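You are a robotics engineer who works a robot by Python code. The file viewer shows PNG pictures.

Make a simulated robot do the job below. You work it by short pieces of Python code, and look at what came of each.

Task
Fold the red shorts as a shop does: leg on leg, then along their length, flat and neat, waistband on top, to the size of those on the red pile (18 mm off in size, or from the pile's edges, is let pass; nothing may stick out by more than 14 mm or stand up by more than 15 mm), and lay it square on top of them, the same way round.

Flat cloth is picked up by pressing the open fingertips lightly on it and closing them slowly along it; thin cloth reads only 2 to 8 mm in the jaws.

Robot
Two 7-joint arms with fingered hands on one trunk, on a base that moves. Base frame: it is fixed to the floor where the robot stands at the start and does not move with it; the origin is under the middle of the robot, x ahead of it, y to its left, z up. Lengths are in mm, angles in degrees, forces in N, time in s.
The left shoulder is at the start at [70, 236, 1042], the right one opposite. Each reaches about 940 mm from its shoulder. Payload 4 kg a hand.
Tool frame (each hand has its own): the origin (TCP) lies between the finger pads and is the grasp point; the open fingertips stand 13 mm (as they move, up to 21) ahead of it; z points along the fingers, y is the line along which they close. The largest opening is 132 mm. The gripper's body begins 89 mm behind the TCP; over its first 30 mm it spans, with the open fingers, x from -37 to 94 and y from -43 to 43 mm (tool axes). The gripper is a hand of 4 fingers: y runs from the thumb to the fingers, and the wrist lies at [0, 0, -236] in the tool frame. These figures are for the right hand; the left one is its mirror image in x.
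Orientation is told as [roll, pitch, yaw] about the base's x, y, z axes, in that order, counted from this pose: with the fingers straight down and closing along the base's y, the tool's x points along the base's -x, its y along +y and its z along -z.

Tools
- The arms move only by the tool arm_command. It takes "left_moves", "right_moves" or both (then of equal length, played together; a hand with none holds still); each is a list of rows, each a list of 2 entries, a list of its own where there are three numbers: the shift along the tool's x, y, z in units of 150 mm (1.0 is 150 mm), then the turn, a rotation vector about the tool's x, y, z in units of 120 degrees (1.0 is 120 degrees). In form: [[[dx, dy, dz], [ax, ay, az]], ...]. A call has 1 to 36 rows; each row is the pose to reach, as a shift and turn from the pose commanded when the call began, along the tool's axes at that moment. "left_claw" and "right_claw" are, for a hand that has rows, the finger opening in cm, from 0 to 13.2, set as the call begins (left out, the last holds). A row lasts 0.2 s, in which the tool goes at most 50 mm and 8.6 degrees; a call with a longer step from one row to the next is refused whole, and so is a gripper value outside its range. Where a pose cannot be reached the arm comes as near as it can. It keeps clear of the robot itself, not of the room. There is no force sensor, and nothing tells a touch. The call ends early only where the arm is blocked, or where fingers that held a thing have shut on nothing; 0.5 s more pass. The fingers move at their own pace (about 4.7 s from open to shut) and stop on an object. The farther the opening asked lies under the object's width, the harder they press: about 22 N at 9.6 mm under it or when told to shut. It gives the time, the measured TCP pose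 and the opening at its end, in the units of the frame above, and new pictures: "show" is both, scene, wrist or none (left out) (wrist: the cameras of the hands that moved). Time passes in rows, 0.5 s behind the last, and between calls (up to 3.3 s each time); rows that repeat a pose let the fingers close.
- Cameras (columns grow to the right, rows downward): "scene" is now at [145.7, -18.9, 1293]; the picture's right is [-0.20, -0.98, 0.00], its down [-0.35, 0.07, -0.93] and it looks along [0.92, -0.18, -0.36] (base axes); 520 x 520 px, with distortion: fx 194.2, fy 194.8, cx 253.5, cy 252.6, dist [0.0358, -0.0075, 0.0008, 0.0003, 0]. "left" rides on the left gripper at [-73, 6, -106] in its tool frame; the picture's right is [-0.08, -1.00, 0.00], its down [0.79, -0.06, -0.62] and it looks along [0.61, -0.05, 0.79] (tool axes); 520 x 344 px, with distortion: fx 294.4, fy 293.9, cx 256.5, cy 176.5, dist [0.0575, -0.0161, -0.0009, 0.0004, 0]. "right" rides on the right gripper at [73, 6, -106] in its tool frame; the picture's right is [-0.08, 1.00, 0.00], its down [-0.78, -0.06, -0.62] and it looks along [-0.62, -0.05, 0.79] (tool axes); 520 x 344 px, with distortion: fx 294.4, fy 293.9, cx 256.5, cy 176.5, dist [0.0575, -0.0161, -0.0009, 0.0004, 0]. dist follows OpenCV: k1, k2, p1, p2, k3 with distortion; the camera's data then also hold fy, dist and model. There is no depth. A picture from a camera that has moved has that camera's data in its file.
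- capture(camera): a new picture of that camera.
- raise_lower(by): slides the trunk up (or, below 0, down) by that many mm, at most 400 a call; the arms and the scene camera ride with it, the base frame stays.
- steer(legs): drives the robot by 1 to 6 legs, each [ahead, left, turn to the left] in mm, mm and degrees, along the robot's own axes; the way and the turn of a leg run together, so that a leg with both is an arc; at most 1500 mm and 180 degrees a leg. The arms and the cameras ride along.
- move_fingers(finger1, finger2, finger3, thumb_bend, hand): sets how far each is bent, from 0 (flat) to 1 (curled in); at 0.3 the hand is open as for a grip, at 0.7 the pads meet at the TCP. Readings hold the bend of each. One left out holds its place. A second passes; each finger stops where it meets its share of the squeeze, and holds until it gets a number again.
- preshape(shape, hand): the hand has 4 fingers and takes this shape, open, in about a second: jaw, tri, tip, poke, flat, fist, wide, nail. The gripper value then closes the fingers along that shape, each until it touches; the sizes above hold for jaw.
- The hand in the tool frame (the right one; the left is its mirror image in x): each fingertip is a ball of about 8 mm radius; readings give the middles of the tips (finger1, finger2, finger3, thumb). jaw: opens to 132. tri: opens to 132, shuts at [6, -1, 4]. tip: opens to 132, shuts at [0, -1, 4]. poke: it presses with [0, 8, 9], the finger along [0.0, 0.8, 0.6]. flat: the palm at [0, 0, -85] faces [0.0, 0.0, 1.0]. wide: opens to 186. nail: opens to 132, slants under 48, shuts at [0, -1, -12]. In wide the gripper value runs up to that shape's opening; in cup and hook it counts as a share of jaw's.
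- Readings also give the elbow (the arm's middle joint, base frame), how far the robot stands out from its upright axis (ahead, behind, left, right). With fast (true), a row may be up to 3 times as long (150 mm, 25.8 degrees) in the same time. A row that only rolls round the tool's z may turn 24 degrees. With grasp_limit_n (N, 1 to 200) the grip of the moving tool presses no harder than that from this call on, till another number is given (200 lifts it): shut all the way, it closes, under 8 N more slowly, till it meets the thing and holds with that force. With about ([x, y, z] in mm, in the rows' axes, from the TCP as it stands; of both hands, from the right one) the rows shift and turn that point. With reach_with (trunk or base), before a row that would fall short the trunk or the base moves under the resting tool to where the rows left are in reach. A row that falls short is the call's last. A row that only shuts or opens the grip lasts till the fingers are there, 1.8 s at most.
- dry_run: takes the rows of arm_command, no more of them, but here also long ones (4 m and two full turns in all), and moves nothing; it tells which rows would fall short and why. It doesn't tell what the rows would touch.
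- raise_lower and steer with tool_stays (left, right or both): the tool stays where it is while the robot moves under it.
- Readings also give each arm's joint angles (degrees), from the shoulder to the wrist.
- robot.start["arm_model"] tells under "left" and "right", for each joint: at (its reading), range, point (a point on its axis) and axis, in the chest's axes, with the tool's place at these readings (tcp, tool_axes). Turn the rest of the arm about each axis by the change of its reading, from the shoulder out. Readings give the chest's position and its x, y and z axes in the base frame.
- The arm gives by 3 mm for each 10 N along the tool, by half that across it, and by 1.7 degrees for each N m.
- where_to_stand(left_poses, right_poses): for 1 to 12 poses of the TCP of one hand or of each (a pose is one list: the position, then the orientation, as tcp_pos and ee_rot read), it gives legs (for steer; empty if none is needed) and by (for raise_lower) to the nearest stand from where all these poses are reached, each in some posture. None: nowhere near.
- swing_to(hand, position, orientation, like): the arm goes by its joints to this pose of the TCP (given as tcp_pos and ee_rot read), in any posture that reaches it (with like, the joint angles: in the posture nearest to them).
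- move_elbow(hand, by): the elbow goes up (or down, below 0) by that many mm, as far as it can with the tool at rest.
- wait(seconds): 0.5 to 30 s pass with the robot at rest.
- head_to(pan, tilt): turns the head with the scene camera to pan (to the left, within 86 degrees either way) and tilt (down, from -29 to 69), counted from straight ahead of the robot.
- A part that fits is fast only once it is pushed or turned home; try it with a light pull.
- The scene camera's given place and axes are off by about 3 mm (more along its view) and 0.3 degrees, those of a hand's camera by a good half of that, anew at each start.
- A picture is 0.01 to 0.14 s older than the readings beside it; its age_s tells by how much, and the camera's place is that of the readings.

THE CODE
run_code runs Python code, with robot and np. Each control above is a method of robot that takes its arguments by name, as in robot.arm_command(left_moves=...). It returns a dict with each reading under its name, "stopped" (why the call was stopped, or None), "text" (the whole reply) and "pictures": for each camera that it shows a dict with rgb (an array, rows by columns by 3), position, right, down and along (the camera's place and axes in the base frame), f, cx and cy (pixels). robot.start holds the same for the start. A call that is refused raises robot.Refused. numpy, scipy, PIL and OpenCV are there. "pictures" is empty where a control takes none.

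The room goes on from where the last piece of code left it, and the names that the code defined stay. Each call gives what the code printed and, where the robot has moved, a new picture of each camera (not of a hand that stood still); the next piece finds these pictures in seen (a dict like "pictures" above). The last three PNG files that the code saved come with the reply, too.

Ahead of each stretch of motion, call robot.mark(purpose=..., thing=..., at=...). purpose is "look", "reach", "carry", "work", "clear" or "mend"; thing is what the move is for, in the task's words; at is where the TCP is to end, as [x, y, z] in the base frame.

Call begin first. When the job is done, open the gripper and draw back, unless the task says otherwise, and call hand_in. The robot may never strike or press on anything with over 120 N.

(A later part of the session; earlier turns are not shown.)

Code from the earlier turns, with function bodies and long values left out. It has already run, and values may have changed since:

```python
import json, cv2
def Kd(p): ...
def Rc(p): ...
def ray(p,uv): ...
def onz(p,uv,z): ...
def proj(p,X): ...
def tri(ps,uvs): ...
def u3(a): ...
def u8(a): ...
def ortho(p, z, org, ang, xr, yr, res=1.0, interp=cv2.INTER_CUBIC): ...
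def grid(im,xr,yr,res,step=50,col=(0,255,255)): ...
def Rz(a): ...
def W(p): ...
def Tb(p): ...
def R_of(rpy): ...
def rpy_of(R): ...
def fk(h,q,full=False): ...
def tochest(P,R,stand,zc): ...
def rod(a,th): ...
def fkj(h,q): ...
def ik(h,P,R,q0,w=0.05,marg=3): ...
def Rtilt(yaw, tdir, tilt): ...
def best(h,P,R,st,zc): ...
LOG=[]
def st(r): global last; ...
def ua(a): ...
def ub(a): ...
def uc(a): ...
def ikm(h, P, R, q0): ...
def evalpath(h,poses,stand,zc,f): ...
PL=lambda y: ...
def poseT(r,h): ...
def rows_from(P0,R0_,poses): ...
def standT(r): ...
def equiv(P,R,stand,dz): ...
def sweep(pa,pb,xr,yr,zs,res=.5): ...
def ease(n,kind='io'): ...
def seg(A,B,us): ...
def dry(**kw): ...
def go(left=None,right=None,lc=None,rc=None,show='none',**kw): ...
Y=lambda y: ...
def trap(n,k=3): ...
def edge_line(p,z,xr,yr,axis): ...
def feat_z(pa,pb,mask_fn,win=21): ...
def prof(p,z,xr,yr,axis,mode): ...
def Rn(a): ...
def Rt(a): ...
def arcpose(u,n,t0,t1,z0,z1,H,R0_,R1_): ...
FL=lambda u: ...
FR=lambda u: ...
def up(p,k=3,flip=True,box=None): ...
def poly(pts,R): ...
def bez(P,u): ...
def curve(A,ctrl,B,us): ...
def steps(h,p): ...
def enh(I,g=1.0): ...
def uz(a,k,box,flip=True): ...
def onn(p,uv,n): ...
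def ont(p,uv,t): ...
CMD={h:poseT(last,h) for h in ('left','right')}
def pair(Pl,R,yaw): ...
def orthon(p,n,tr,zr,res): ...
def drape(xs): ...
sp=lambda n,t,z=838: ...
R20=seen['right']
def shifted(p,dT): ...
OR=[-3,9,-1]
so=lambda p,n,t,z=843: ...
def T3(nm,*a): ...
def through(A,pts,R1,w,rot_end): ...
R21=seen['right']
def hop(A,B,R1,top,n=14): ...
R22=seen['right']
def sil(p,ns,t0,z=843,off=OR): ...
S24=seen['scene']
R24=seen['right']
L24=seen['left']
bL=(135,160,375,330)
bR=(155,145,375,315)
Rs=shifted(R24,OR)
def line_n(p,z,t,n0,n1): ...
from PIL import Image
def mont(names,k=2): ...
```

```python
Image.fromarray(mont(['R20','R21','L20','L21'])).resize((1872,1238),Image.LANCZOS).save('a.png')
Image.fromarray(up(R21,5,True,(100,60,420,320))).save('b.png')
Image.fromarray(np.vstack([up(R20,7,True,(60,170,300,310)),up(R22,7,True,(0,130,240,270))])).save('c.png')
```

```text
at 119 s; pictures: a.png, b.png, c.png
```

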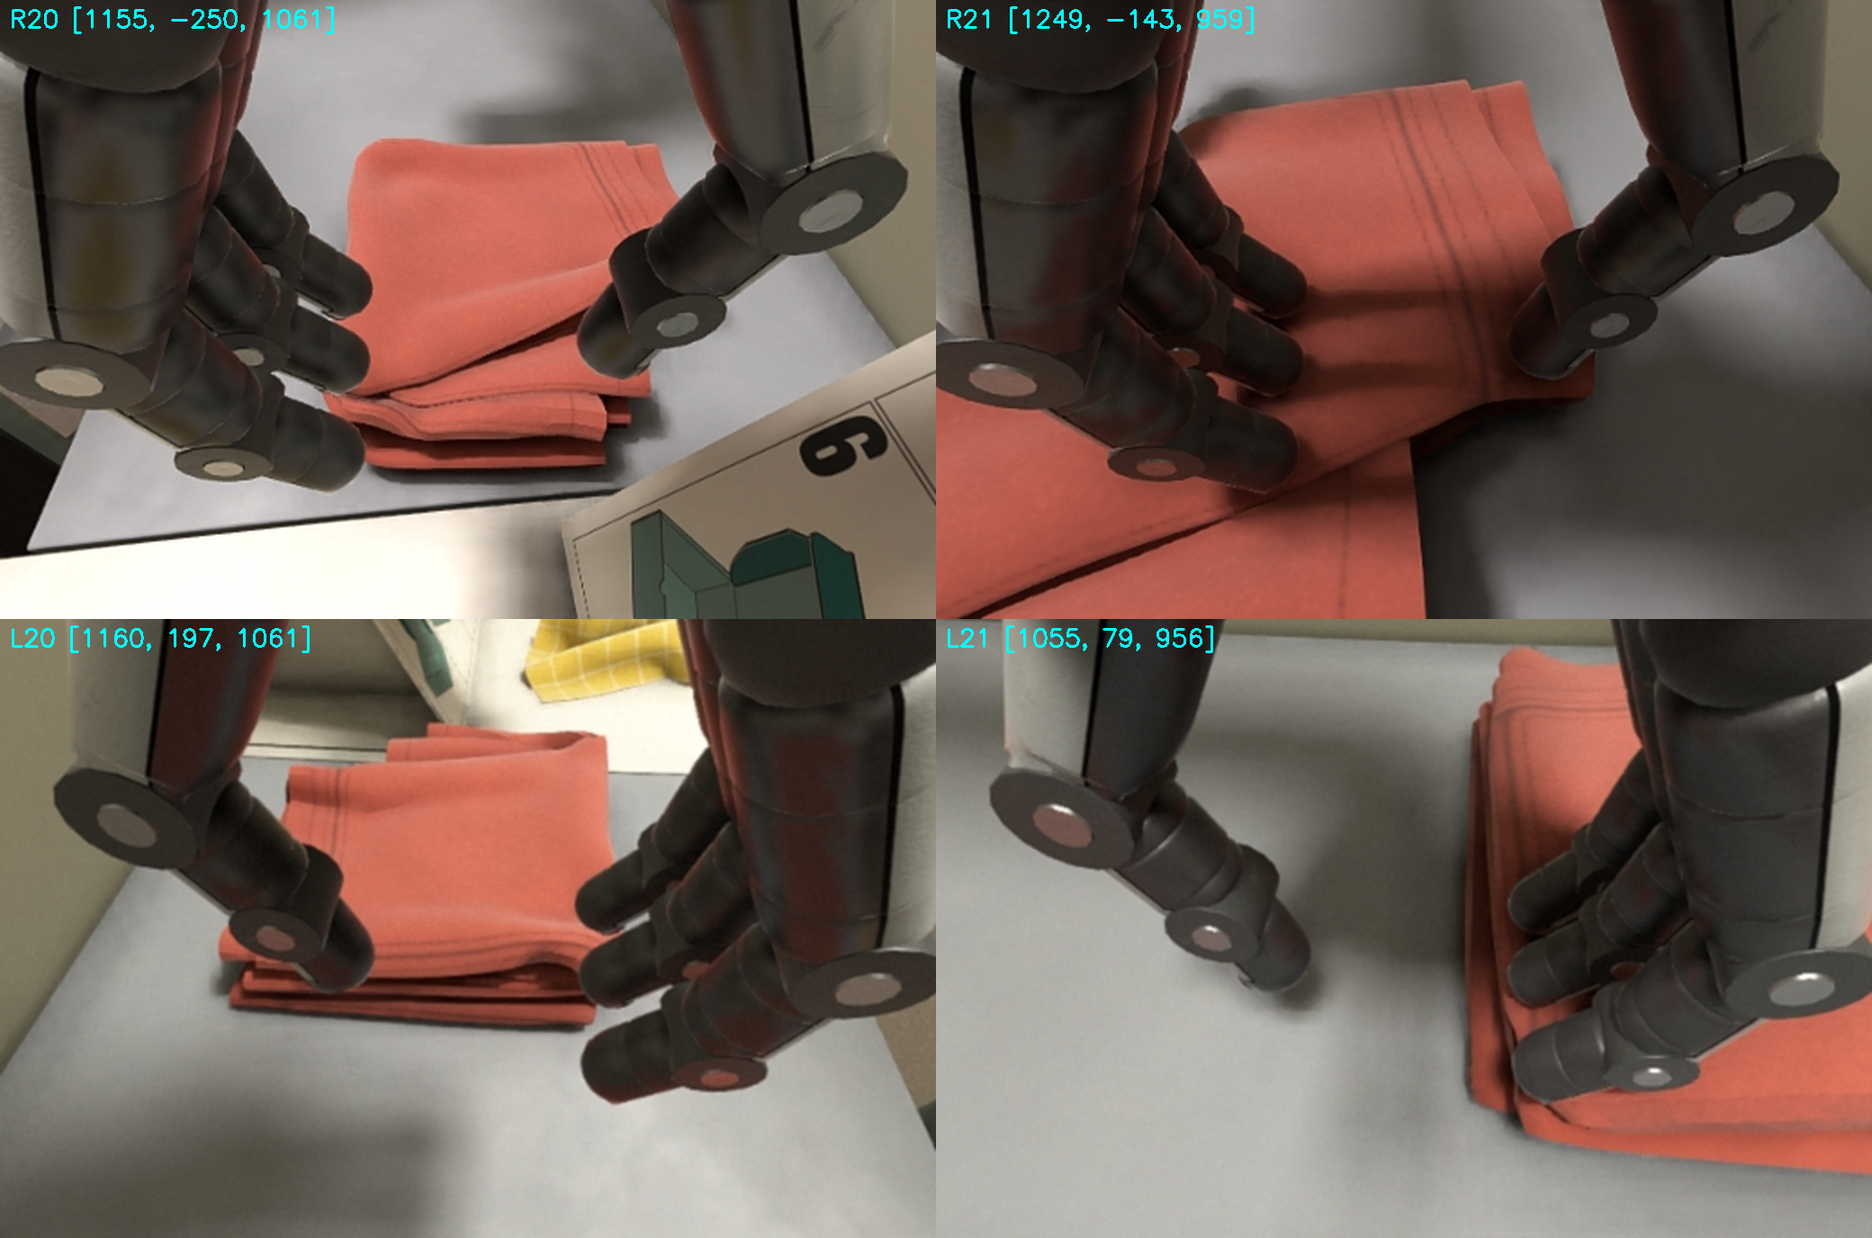

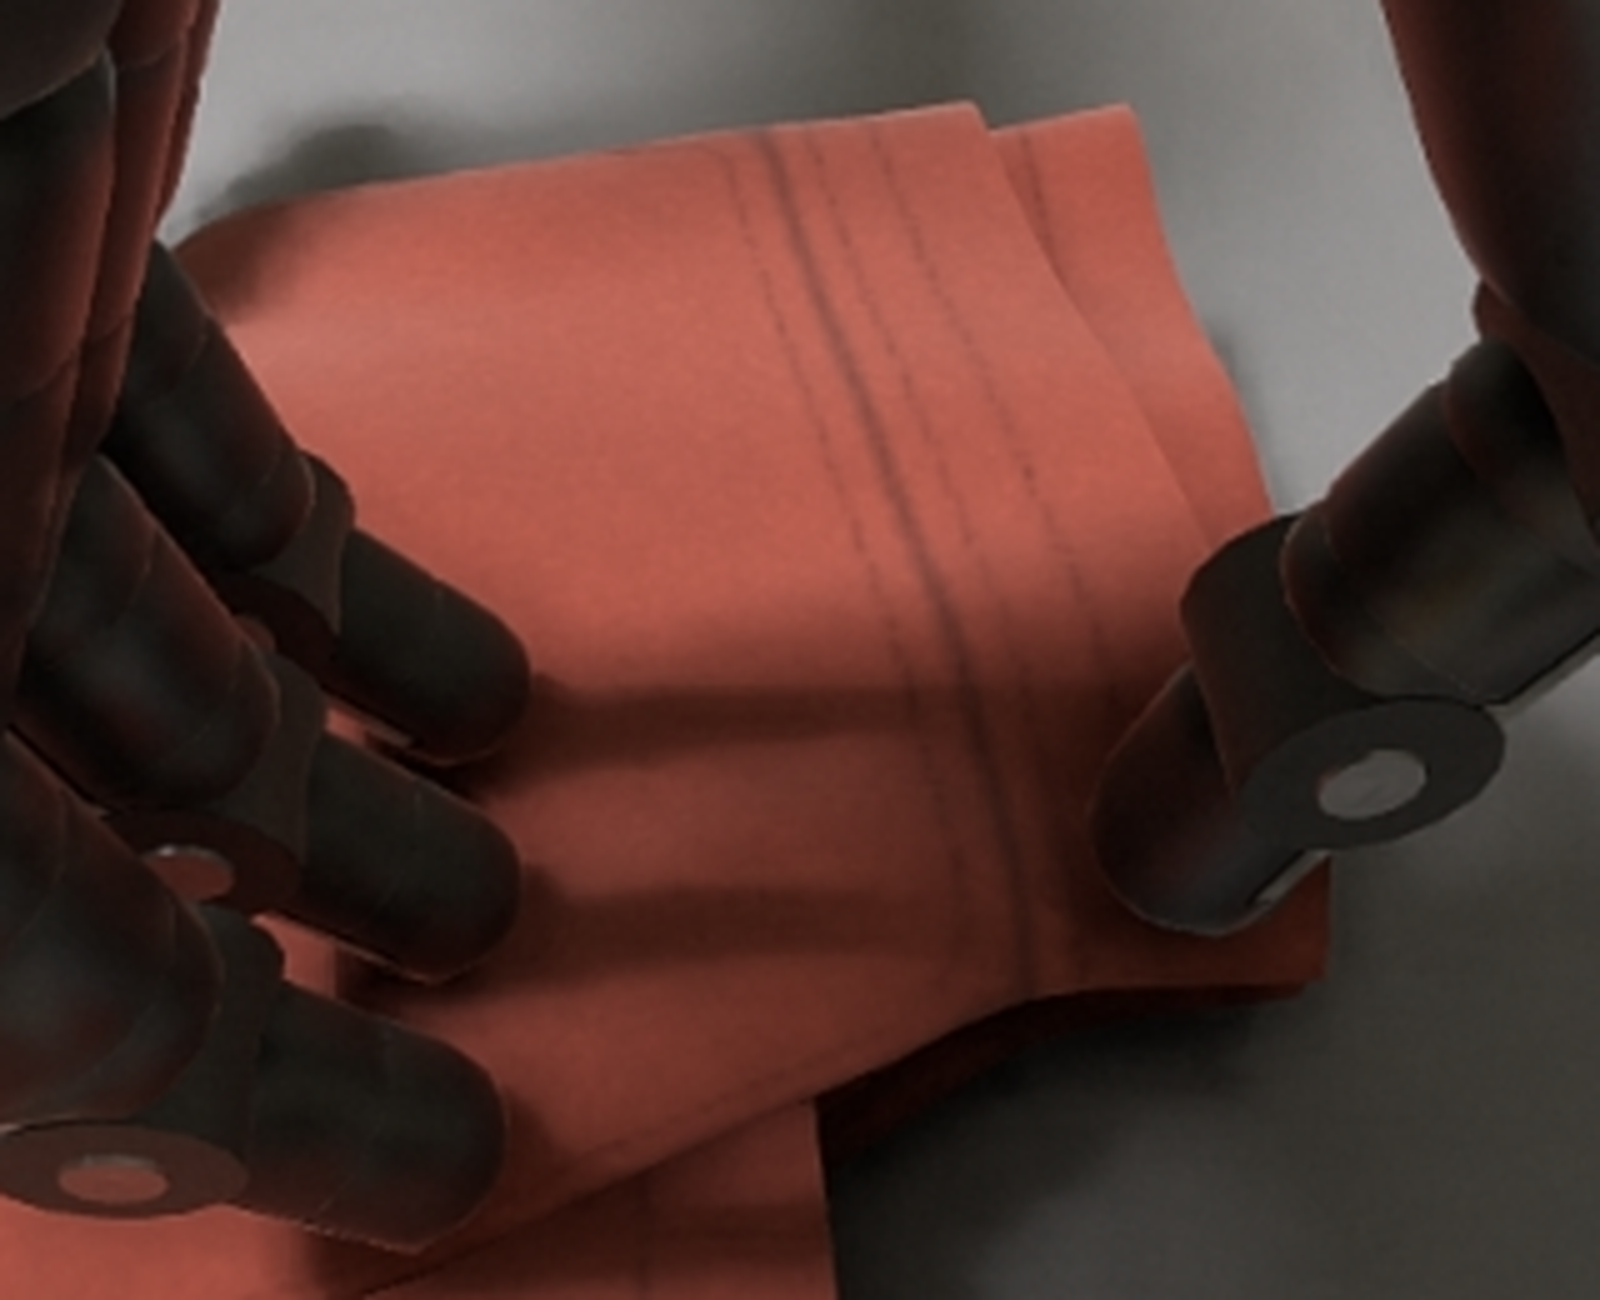

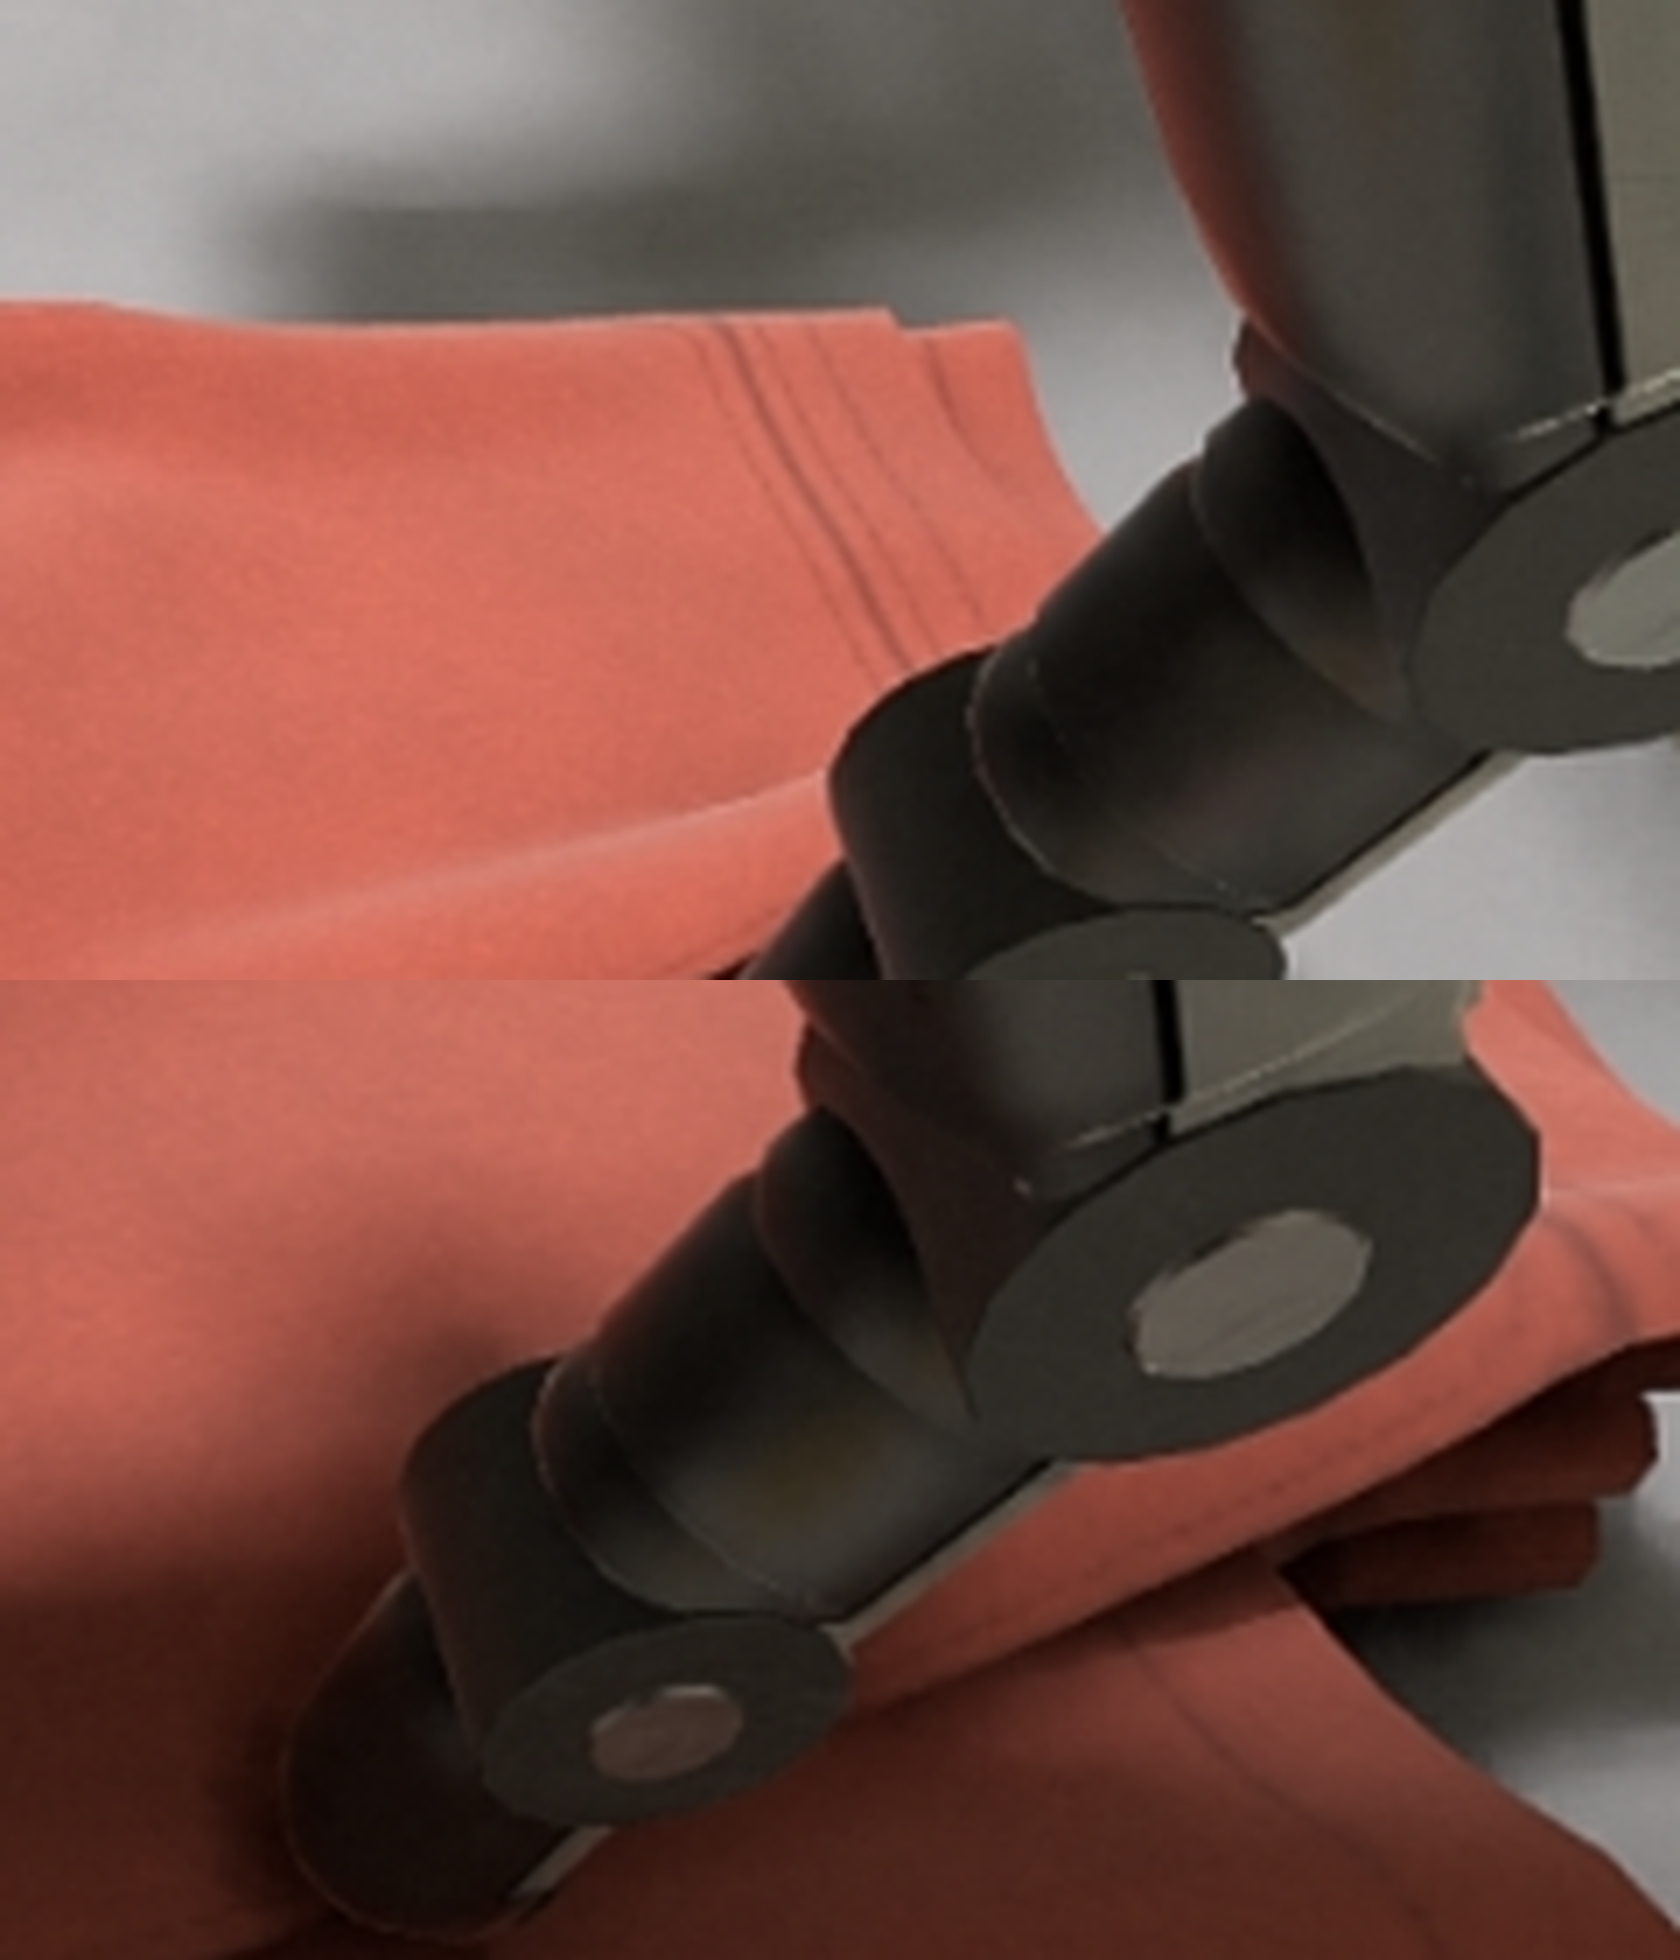

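```python
def crop(p,PT,half=(45,32),k=10,flip=True):
    uv=proj(p,W(np.array(PT,float))[None])[0];c=np.round(uv).astype(int)
    b=[c[0]-half[0],c[1]-half[1],c[0]+half[0],c[1]+half[1]]
    dx=max(0,-b[0])-max(0,b[2]-p['rgb'].shape[1]);dy=max(0,-b[1])-max(0,b[3]-p['rgb'].shape[0])
    b=(b[0]+dx,b[1]+dy,b[2]+dx,b[3]+dy)
    return up(p,k,flip,b).copy(),b
ims=[];B={}
for nm,PT in [('R10',(1300,280,820)),('R13',(1300,280,820)),('R14',(1300,280,820)),('L10',(1300,290,820)),('L13',(1300,290,820)),('L14',(1300,290,820))]:
    I,b=crop(globals()[nm],PT,(32,28),10);B[nm]=b;cv2.putText(I,nm,(10,30),0,1,(0,255,255),2);ims.append(I)
Image.fromarray(np.vstack([np.hstack(ims[:3]),np.hstack(ims[3:])])).save('a.png')
ims=[]
for nm,PT,fl in [('L20',(1265,-55,855),True),('L24',(1265,-55,855),True),('R24',(1265,-65,855),True),('S20',(1265,-55,855),False),('S22',(1265,-55,855),False),('S24',(1265,-55,855),False)]:
    I,b=crop(globals()[nm],PT,(32,28),10,fl);B[nm]=b;cv2.putText(I,nm,(10,30),0,1,(0,255,255),2);ims.append(I)
Image.fromarray(np.vstack([np.hstack(ims[:3]),np.hstack(ims[3:])])).save('b.png')
print(B)
```

```text
{'R10': (np.int64(124), np.int64(142), np.int64(188), np.int64(198)), 'R13': (np.int64(139), np.int64(159), np.int64(203), np.int64(215)), 'R14': (np.int64(140), np.int64(161), np.int64(204), np.int64(217)), 'L10': (np.int64(405), np.int64(158), np.int64(469), np.int64(214)), 'L13': (np.int64(375), np.int64(145), np.int64(439), np.int64(201)), 'L14': (np.int64(376), np.int64(145), np.int64(440), np.int64(201)), 'L20': (np.int64(305), np.int64(219), np.int64(369), np.int64(275)), 'L24': (np.int64(271), np.int64(260), np.int64(335), np.int64(316)), 'R24': (np.int64(165), np.int64(229), np.int64(229), np.int64(285)), 'S20': (np.int64(266), np.int64(224), np.int64(330),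 np.int64(280)), 'S22': (np.int64(266), np.int64(223), np.int64(330), np.int64(279)), 'S24': (np.int64(266), np.int64(223), np.int64(330), np.int64(279))}
at 119 s; pictures: a.png, b.png
```

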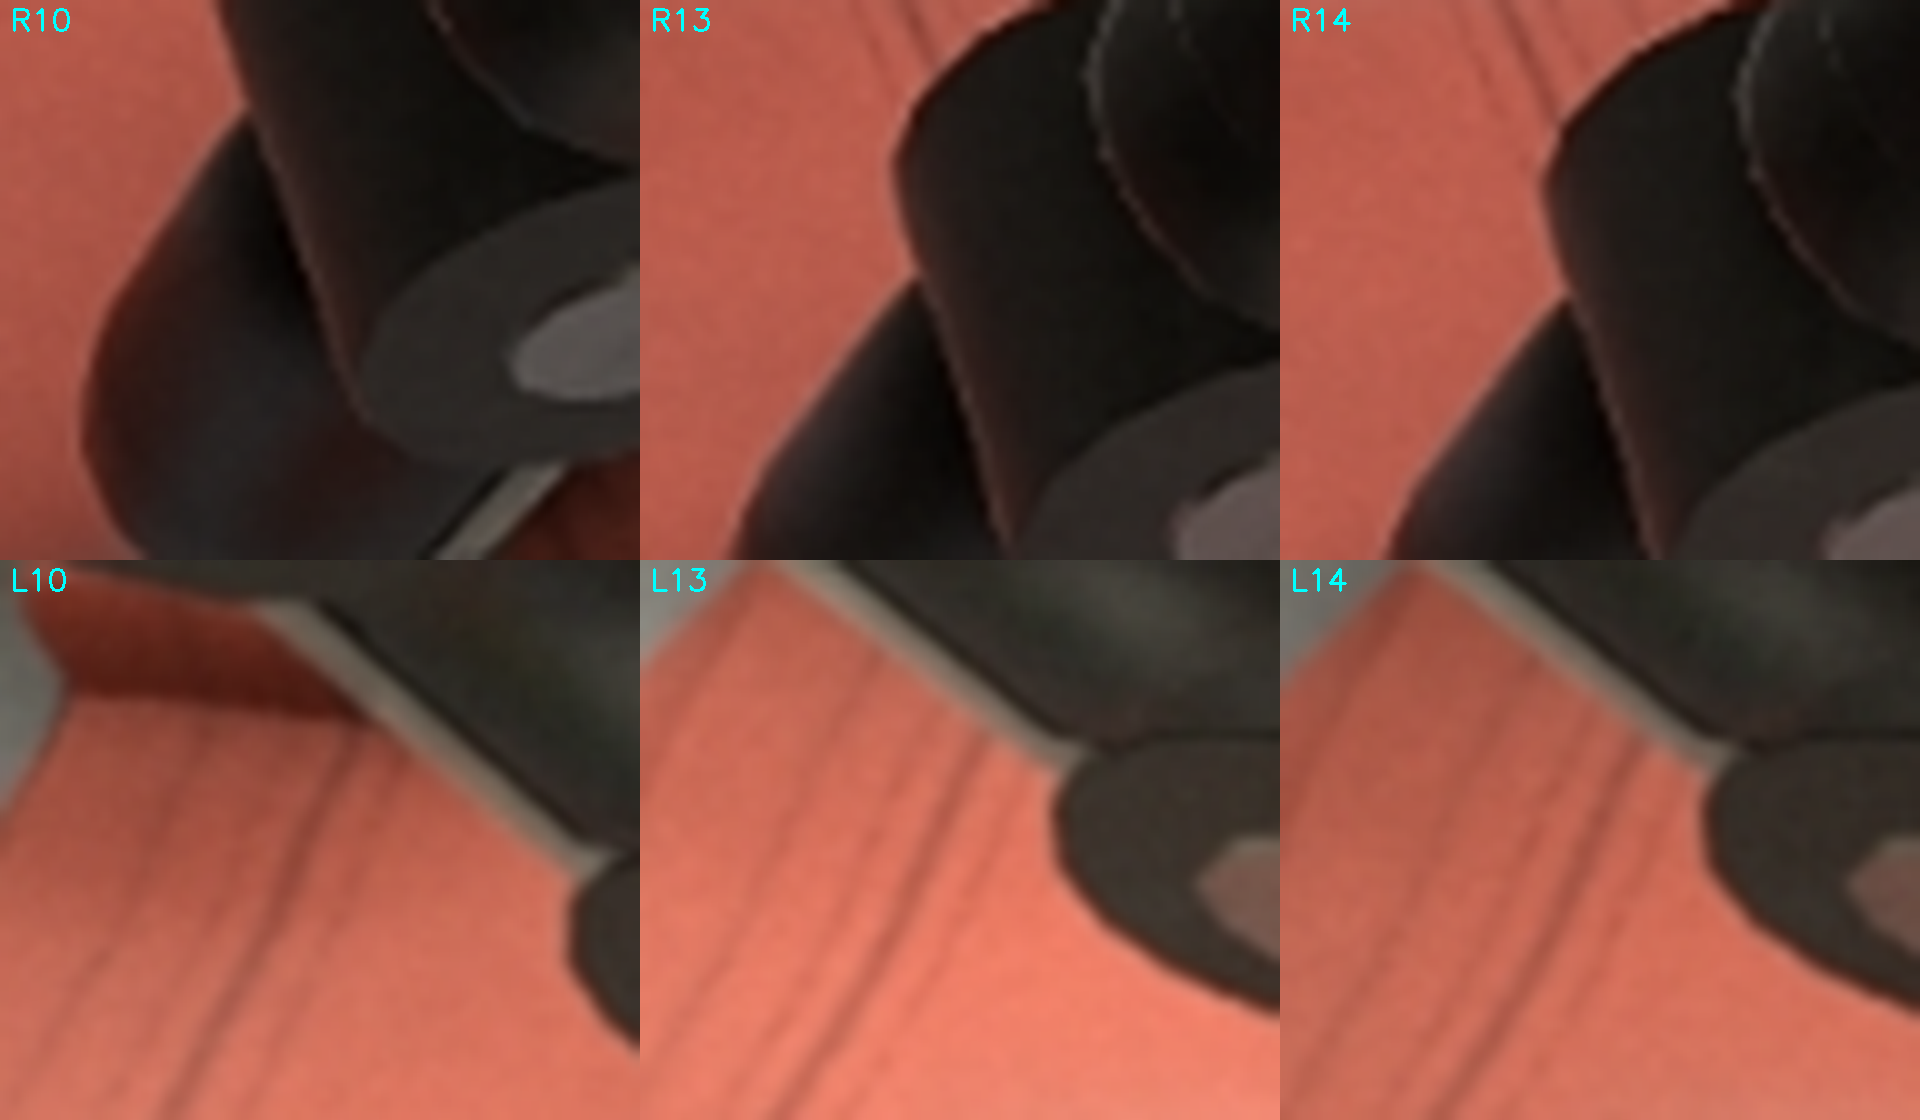

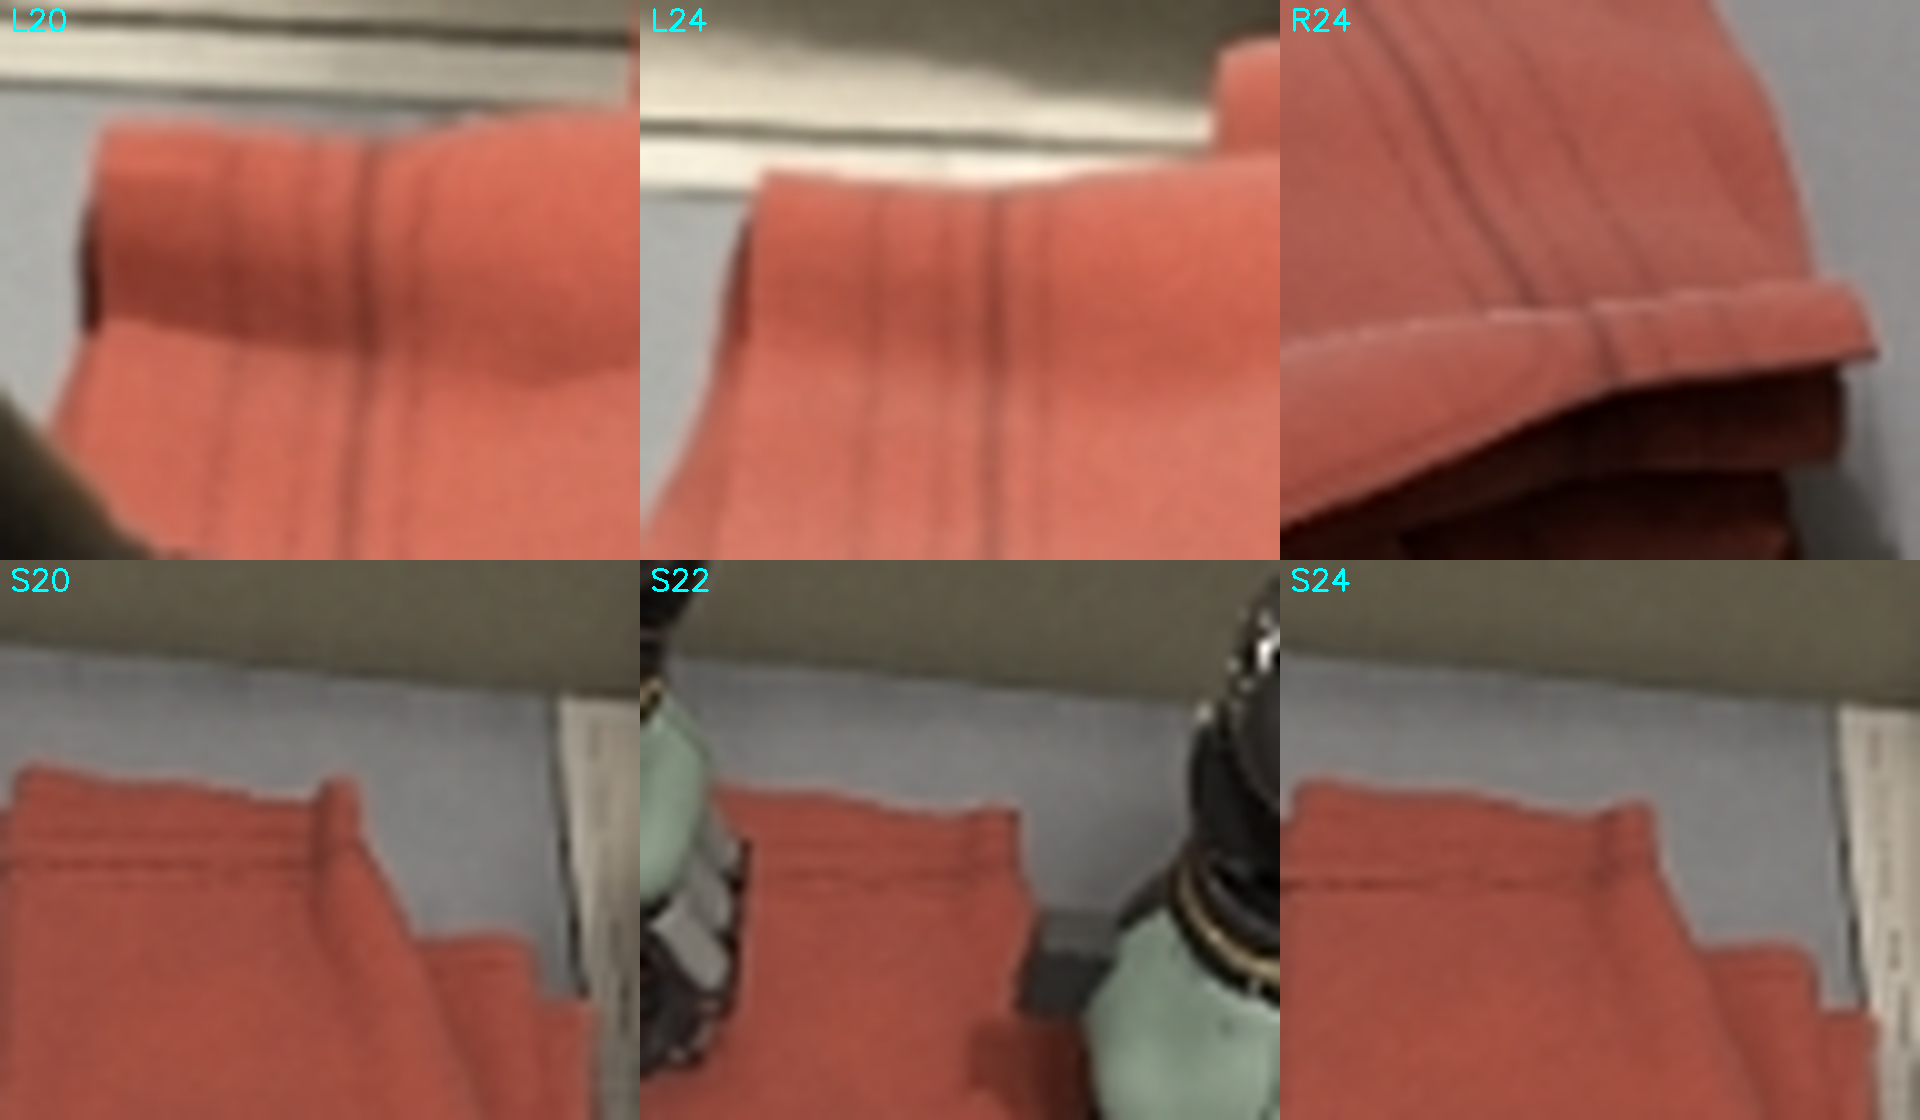

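```python
R21s=shifted(R21,OR)
uv=np.array([uz(a,5,(100,60,420,320)) for a in [(1325,980),(1180,985),(1030,995),(815,1100),(560,1220)]])
print('flattened seam edge',np.round(Tb(onz(R21s,uv,839))))
uv=np.array([uz(a,7,bR) for a in [(1420,410),(1238,428),(1080,440),(900,475),(700,515),(500,550)]])
print('crest',np.round(Tb(onz(Rs,uv,857))))
uv=np.array([uz(a,7,bR) for a in [(1437,460),(1260,480),(1100,550),(900,632),(700,700),(500,765)]])
print('edge',np.round(Tb(onz(Rs,uv,853))))
uv=np.array([uz(a,7,bL) for a in [(345,375),(525,378),(650,378),(800,345),(1000,320),(1250,290)]])
print('valley',np.round(Tb(onz(L24,uv,843))))
print(last['left_fingertips'],last['left_joint angles'])
print([j['range'] for j in robot.start['arm_model']['left']['joints']] if 'joints' in robot.start['arm_model']['left'] else robot.start['arm_model']['left'])
```

```text
flattened seam edge [[1286.  -75.  839.]
 [1274.  -74.  839.]
 [1261.  -74.  839.]
 [1241.  -81.  839.]
 [1219.  -89.  839.]]
crest [[1286.  -65.  857.]
 [1258.  -67.  857.]
 [1235.  -68.  857.]
 [1207.  -74.  857.]
 [1178.  -80.  857.]
 [1149.  -86.  857.]]
edge [[1288.  -72.  853.]
 [1261.  -74.  853.]
 [1235.  -88.  853.]
 [1204. -102.  853.]
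 [1176. -114.  853.]
 [1149. -124.  853.]]
valley [[1291.  -48.  843.]
 [1261.  -50.  843.]
 [1241.  -52.  843.]
 [1217.  -63.  843.]
 [1183.  -73.  843.]
 [1141.  -85.  843.]]
[[-22.9, 32.8, 5.2], [0.2, 33.0, 4.8], [22.4, 33.5, 4.9], [-0.1, -35.5, 3.3]] [122.6, 20.7, -127.1, 105.5, -58.5, 22.9, -11.6]
{'at': [138.35, 22.18, -127.54, 90.34, -74.58, 43.88, -120.32], 'range': [[-66.0, 170.0], [-23.0, 147.0], [-147.0, 147.0], [2.0, 144.0], [-84.0, 84.0], [-115.0, 115.0], [-172.0, 172.0]], 'point': [[66.4, 162.7, 0.4], [66.4, 236.0, 0.4], [130.3, 275.4, 72.7], [299.9, 344.2, 235.8], [501.7, 149.5, 206.3], [548.7, 176.8, 149.7], [549.0, 176.3, 94.7]], 'axis': [[0.0, -1.0, 0.0005], [-0.7495, 0.0003, 0.662], [-0.6131, -0.3778, -0.6938], [0.442, 0.5639, -0.6976], [-0.617, -0.3734, -0.6928], [-0.5101, 0.8601, -0.0092], [-0.0042, 0.0082, 1.0]], 'slides': [False, False, False, False, False, False, False], 'tcp': [549.7, 174.9, -86.6], 'tool_axes': [[-1.0, -0.0061, -0.0042], [-0.0061, 0.9999, -0.0082], [0.0042, -0.0082, -1.0]]}
at 119 s; pictures: none, as the robot has not moved
```

```python
yaw=187;d=np.array([np.cos(np.radians(yaw-180)),np.sin(np.radians(yaw-180)),0])
Rp=rod(d,np.radians(6))@Y(yaw)
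tips=np.array(last['left_fingertips'])
mid=np.array([1254,-67.5,833+8.])
Pp=mid-Rp@tips[1]+[0,1.5,0]
print(Pp,np.round(Pp+tips@Rp.T,1))
above=Pp+[0,2,28]
pa=curve(CMD['left'],[[1215,70,935],above+[0,0,35]],(above,Rp),trap(15,2))
rr=seg(CMD['left'],(above,Rp),np.clip(np.arange(1,16)/14,0,1))
pa=[(p,R) for (p,_),(_,R) in zip(pa,rr)]
pa+=[(Pp+[0,a,b],Rp) for a,b in [(1.8,21),(1.2,14),(.6,8),(0,3.5),(0,0)]]
for p,R in pa:print(np.round(p),np.round((p+tips@R.T)[:,2].min()-8))
print(steps('left',pa));dry(left=pa)
```

```text
[1249.9  -33.9  849.2] [[1231.   -68.6  840.6]
 [1254.   -66.   841. ]
 [1276.1  -63.8  840.8]
 [1245.4    1.4  849.7]]
[1197.  164.  935.] 922.0
[1202.  141.  934.] 921.0
[1207.  120.  933.] 919.0
[1212.   98.  931.] 917.0
[1217.   78.  928.] 914.0
[1222.   59.  925.] 910.0
[1227.   41.  921.] 906.0
[1232.   24.  917.] 902.0
[1237.    9.  912.] 896.0
[1241.   -4.  907.] 891.0
[1244.  -14.  901.] 885.0
[1247.  -23.  895.] 879.0
[1249.  -29.  888.] 872.0
[1250.  -32.  881.] 864.0
[1250.  -32.  877.] 861.0
[1250.  -32.  870.] 854.0
[1250.  -33.  863.] 847.0
[1250.  -33.  857.] 841.0
[1250.  -34.  853.] 836.0
[1250.  -34.  849.] 833.0
(np.float64(22.8), np.float64(6.9))
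every row is in reach
left fingertips at the last pose, as now bent (base frame): [[1115.0, -527.0, 840.0], [1138.0, -533.0, 840.0], [1160.0, -539.0, 841.0], [1155.0, -468.0, 850.0]]
at 119 s; pictures: scene
```

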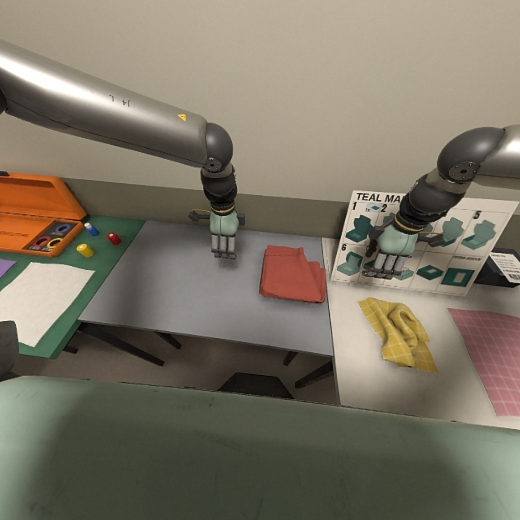

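```python
robot.mark(purpose='work',thing='red shorts',at=W(Pp).tolist())
r=go(left=pa)
r=robot.wait(seconds=5);st(r)
R25=robot.capture(camera='right')['pictures']['right'];L25=robot.capture(camera='left')['pictures']['left']
Image.fromarray(up(R25,7,True,bR)).save('r.png');Image.fromarray(up(L25,3,True)).save('l.png')
```

```text
t 123.7 stopped None base [648.0, -226.4, -19.1] [685.6  32.8] chest z 1203.0
  left T [1250.9  -37.2  853.8] rpyT [  -5.7   -0.1 -173. ] open 50.2 q [100, -20, -122, 52, -73, 27, 76]
  right T [1183.8 -251.2  944.1] rpyT [-0.3 -0.2 89.9] open 50.2 q [126, 52, -129, 114, -73, 16, -30]
    left meas-cmd [ 1.1 -3.3  4.6] tips [[-23.4, 31.0, 4.4], [0.2, 33.0, 4.8], [22.7, 32.0, 5.0], [-0.1, -35.5, 3.3]]
t 128.7 stopped None base [648.0, -226.4, -19.1] [685.6  32.8] chest z 1202.9
  left T [1251.1  -36.5  854.4] rpyT [  -5.5   -0.3 -173.2] open 50.5 q [100, -20, -121, 52, -73, 27, 76]
  right T [1183.8 -250.9  944.3] rpyT [-0.3 -0.2 89.9] open 50.2 q [126, 52, -129, 114, -73, 16, -30]
at 129 s; pictures: scene, left, r.png, l.png
```

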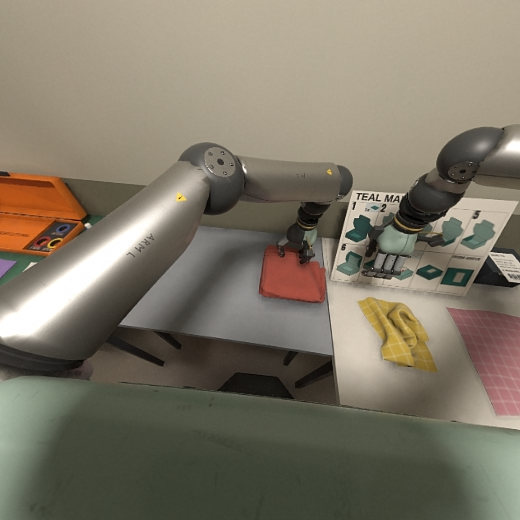

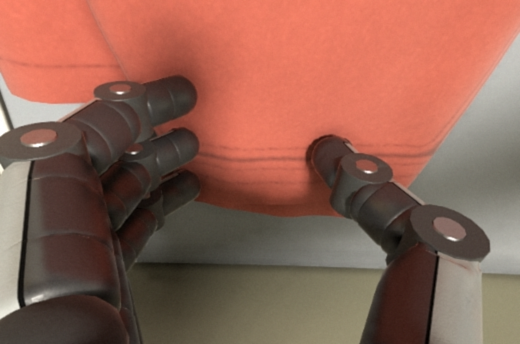

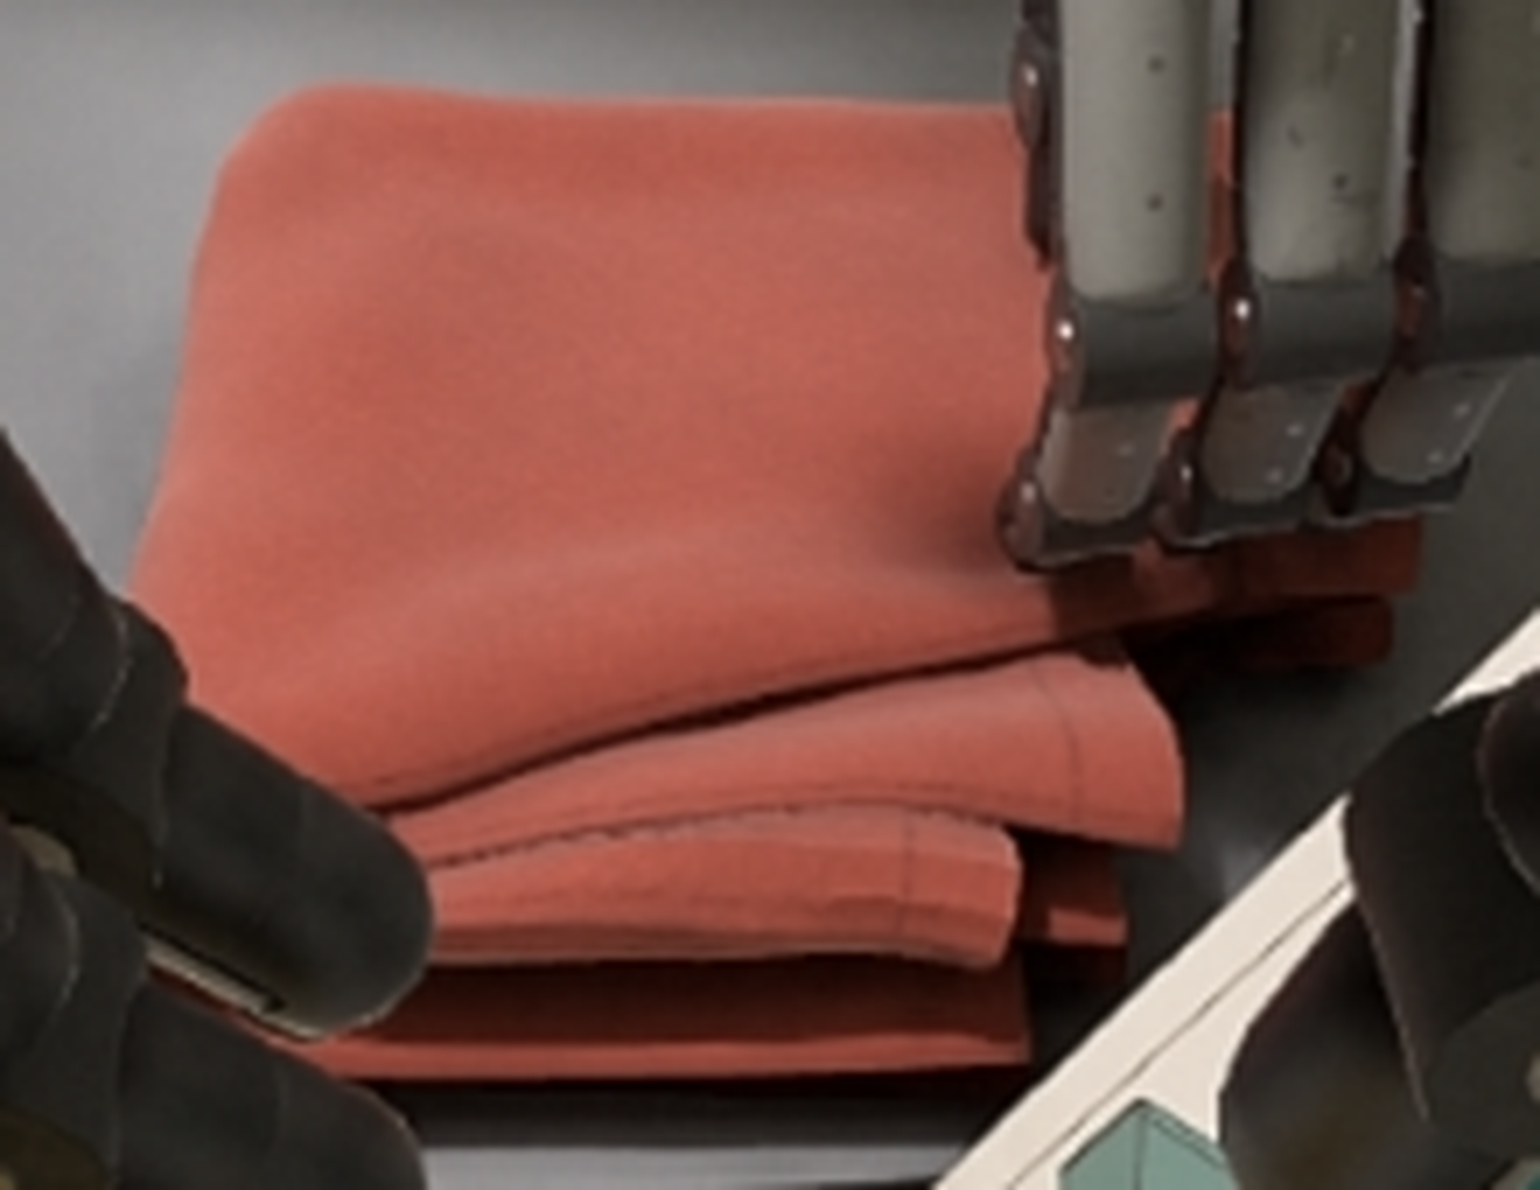

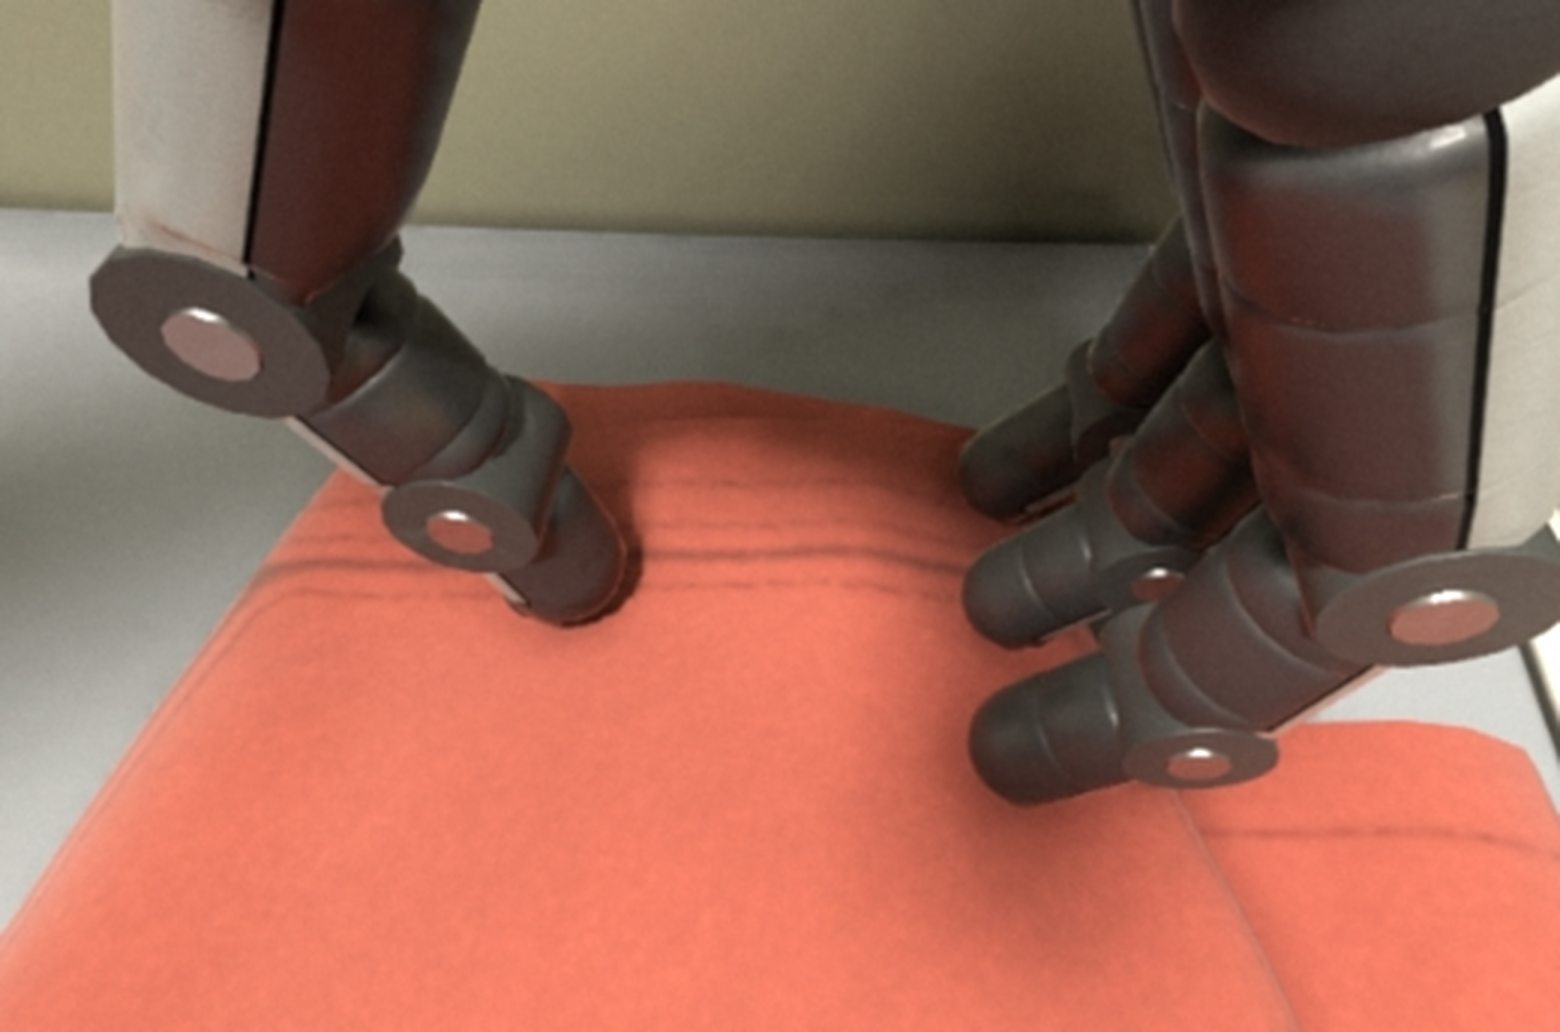

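```python
yaw=191;d=np.array([np.cos(np.radians(yaw-180)),np.sin(np.radians(yaw-180)),0])
Rq=rod(d,np.radians(6))@Y(yaw)
mid=np.array([1174,-83,836+8.])
Pq=mid-Rq@tips[1]+[-1,2.5,0]
pa=hop(CMD['left'],Pq,Rq,890,13)
for p,R in pa:print(np.round(p),np.round((p+tips@R.T)[:,2].min()-8))
print(steps('left',pa));dry(left=pa)
```

```text
[1250.  -34.  854.] 837.0
[1250.  -34.  863.] 846.0
[1250.  -34.  873.] 857.0
[1244.  -35.  881.] 865.0
[1231.  -37.  887.] 870.0
[1213.  -40.  890.] 873.0
[1195.  -44.  890.] 873.0
[1179.  -47.  887.] 871.0
[1169.  -48.  882.] 866.0
[1167.  -49.  875.] 858.0
[1167.  -49.  865.] 848.0
[1167.  -49.  857.] 840.0
[1167.  -49.  852.] 836.0
(np.float64(18.4), np.float64(0.4))
every row is in reach
left fingertips at the last pose, as now bent (base frame): [[1034.0, -512.0, 843.0], [1057.0, -516.0, 843.0], [1080.0, -520.0, 843.0], [1070.0, -450.0, 853.0]]
at 129 s; pictures: scene
```

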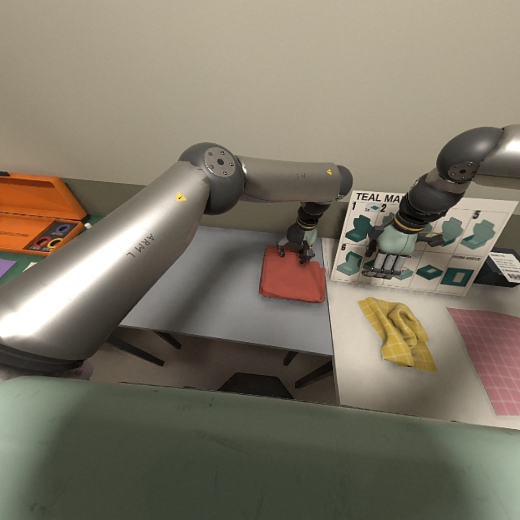

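```python
robot.mark(purpose='work',thing='red shorts',at=W(Pq).tolist())
r=go(left=pa+[pa[-1]]*8)
R26=robot.capture(camera='right')['pictures']['right'];L26=robot.capture(camera='left')['pictures']['left']
Image.fromarray(up(R26,7,True,bR)).save('r.png');Image.fromarray(up(L26,3,True)).save('l.png')
```

```text
t 133.4 stopped None base [648.0, -226.4, -19.1] [685.6  32.8] chest z 1202.9
  left T [1167.3  -51.9  856.4] rpyT [  -5.4    0.1 -169.1] open 50.5 q [105, -15, -117, 77, -69, 21, 99]
  right T [1184.1 -250.9  944.5] rpyT [-0.3 -0.2 89.9] open 50.2 q [126, 52, -129, 114, -73, 16, -30]
    left meas-cmd [ 0.7 -3.1  4.2] tips [[-22.9, 33.2, 4.8], [0.2, 33.0, 4.8], [23.0, 33.4, 4.5], [-0.1, -35.5, 3.3]]
at 133 s; pictures: scene, left, r.png, l.png
```

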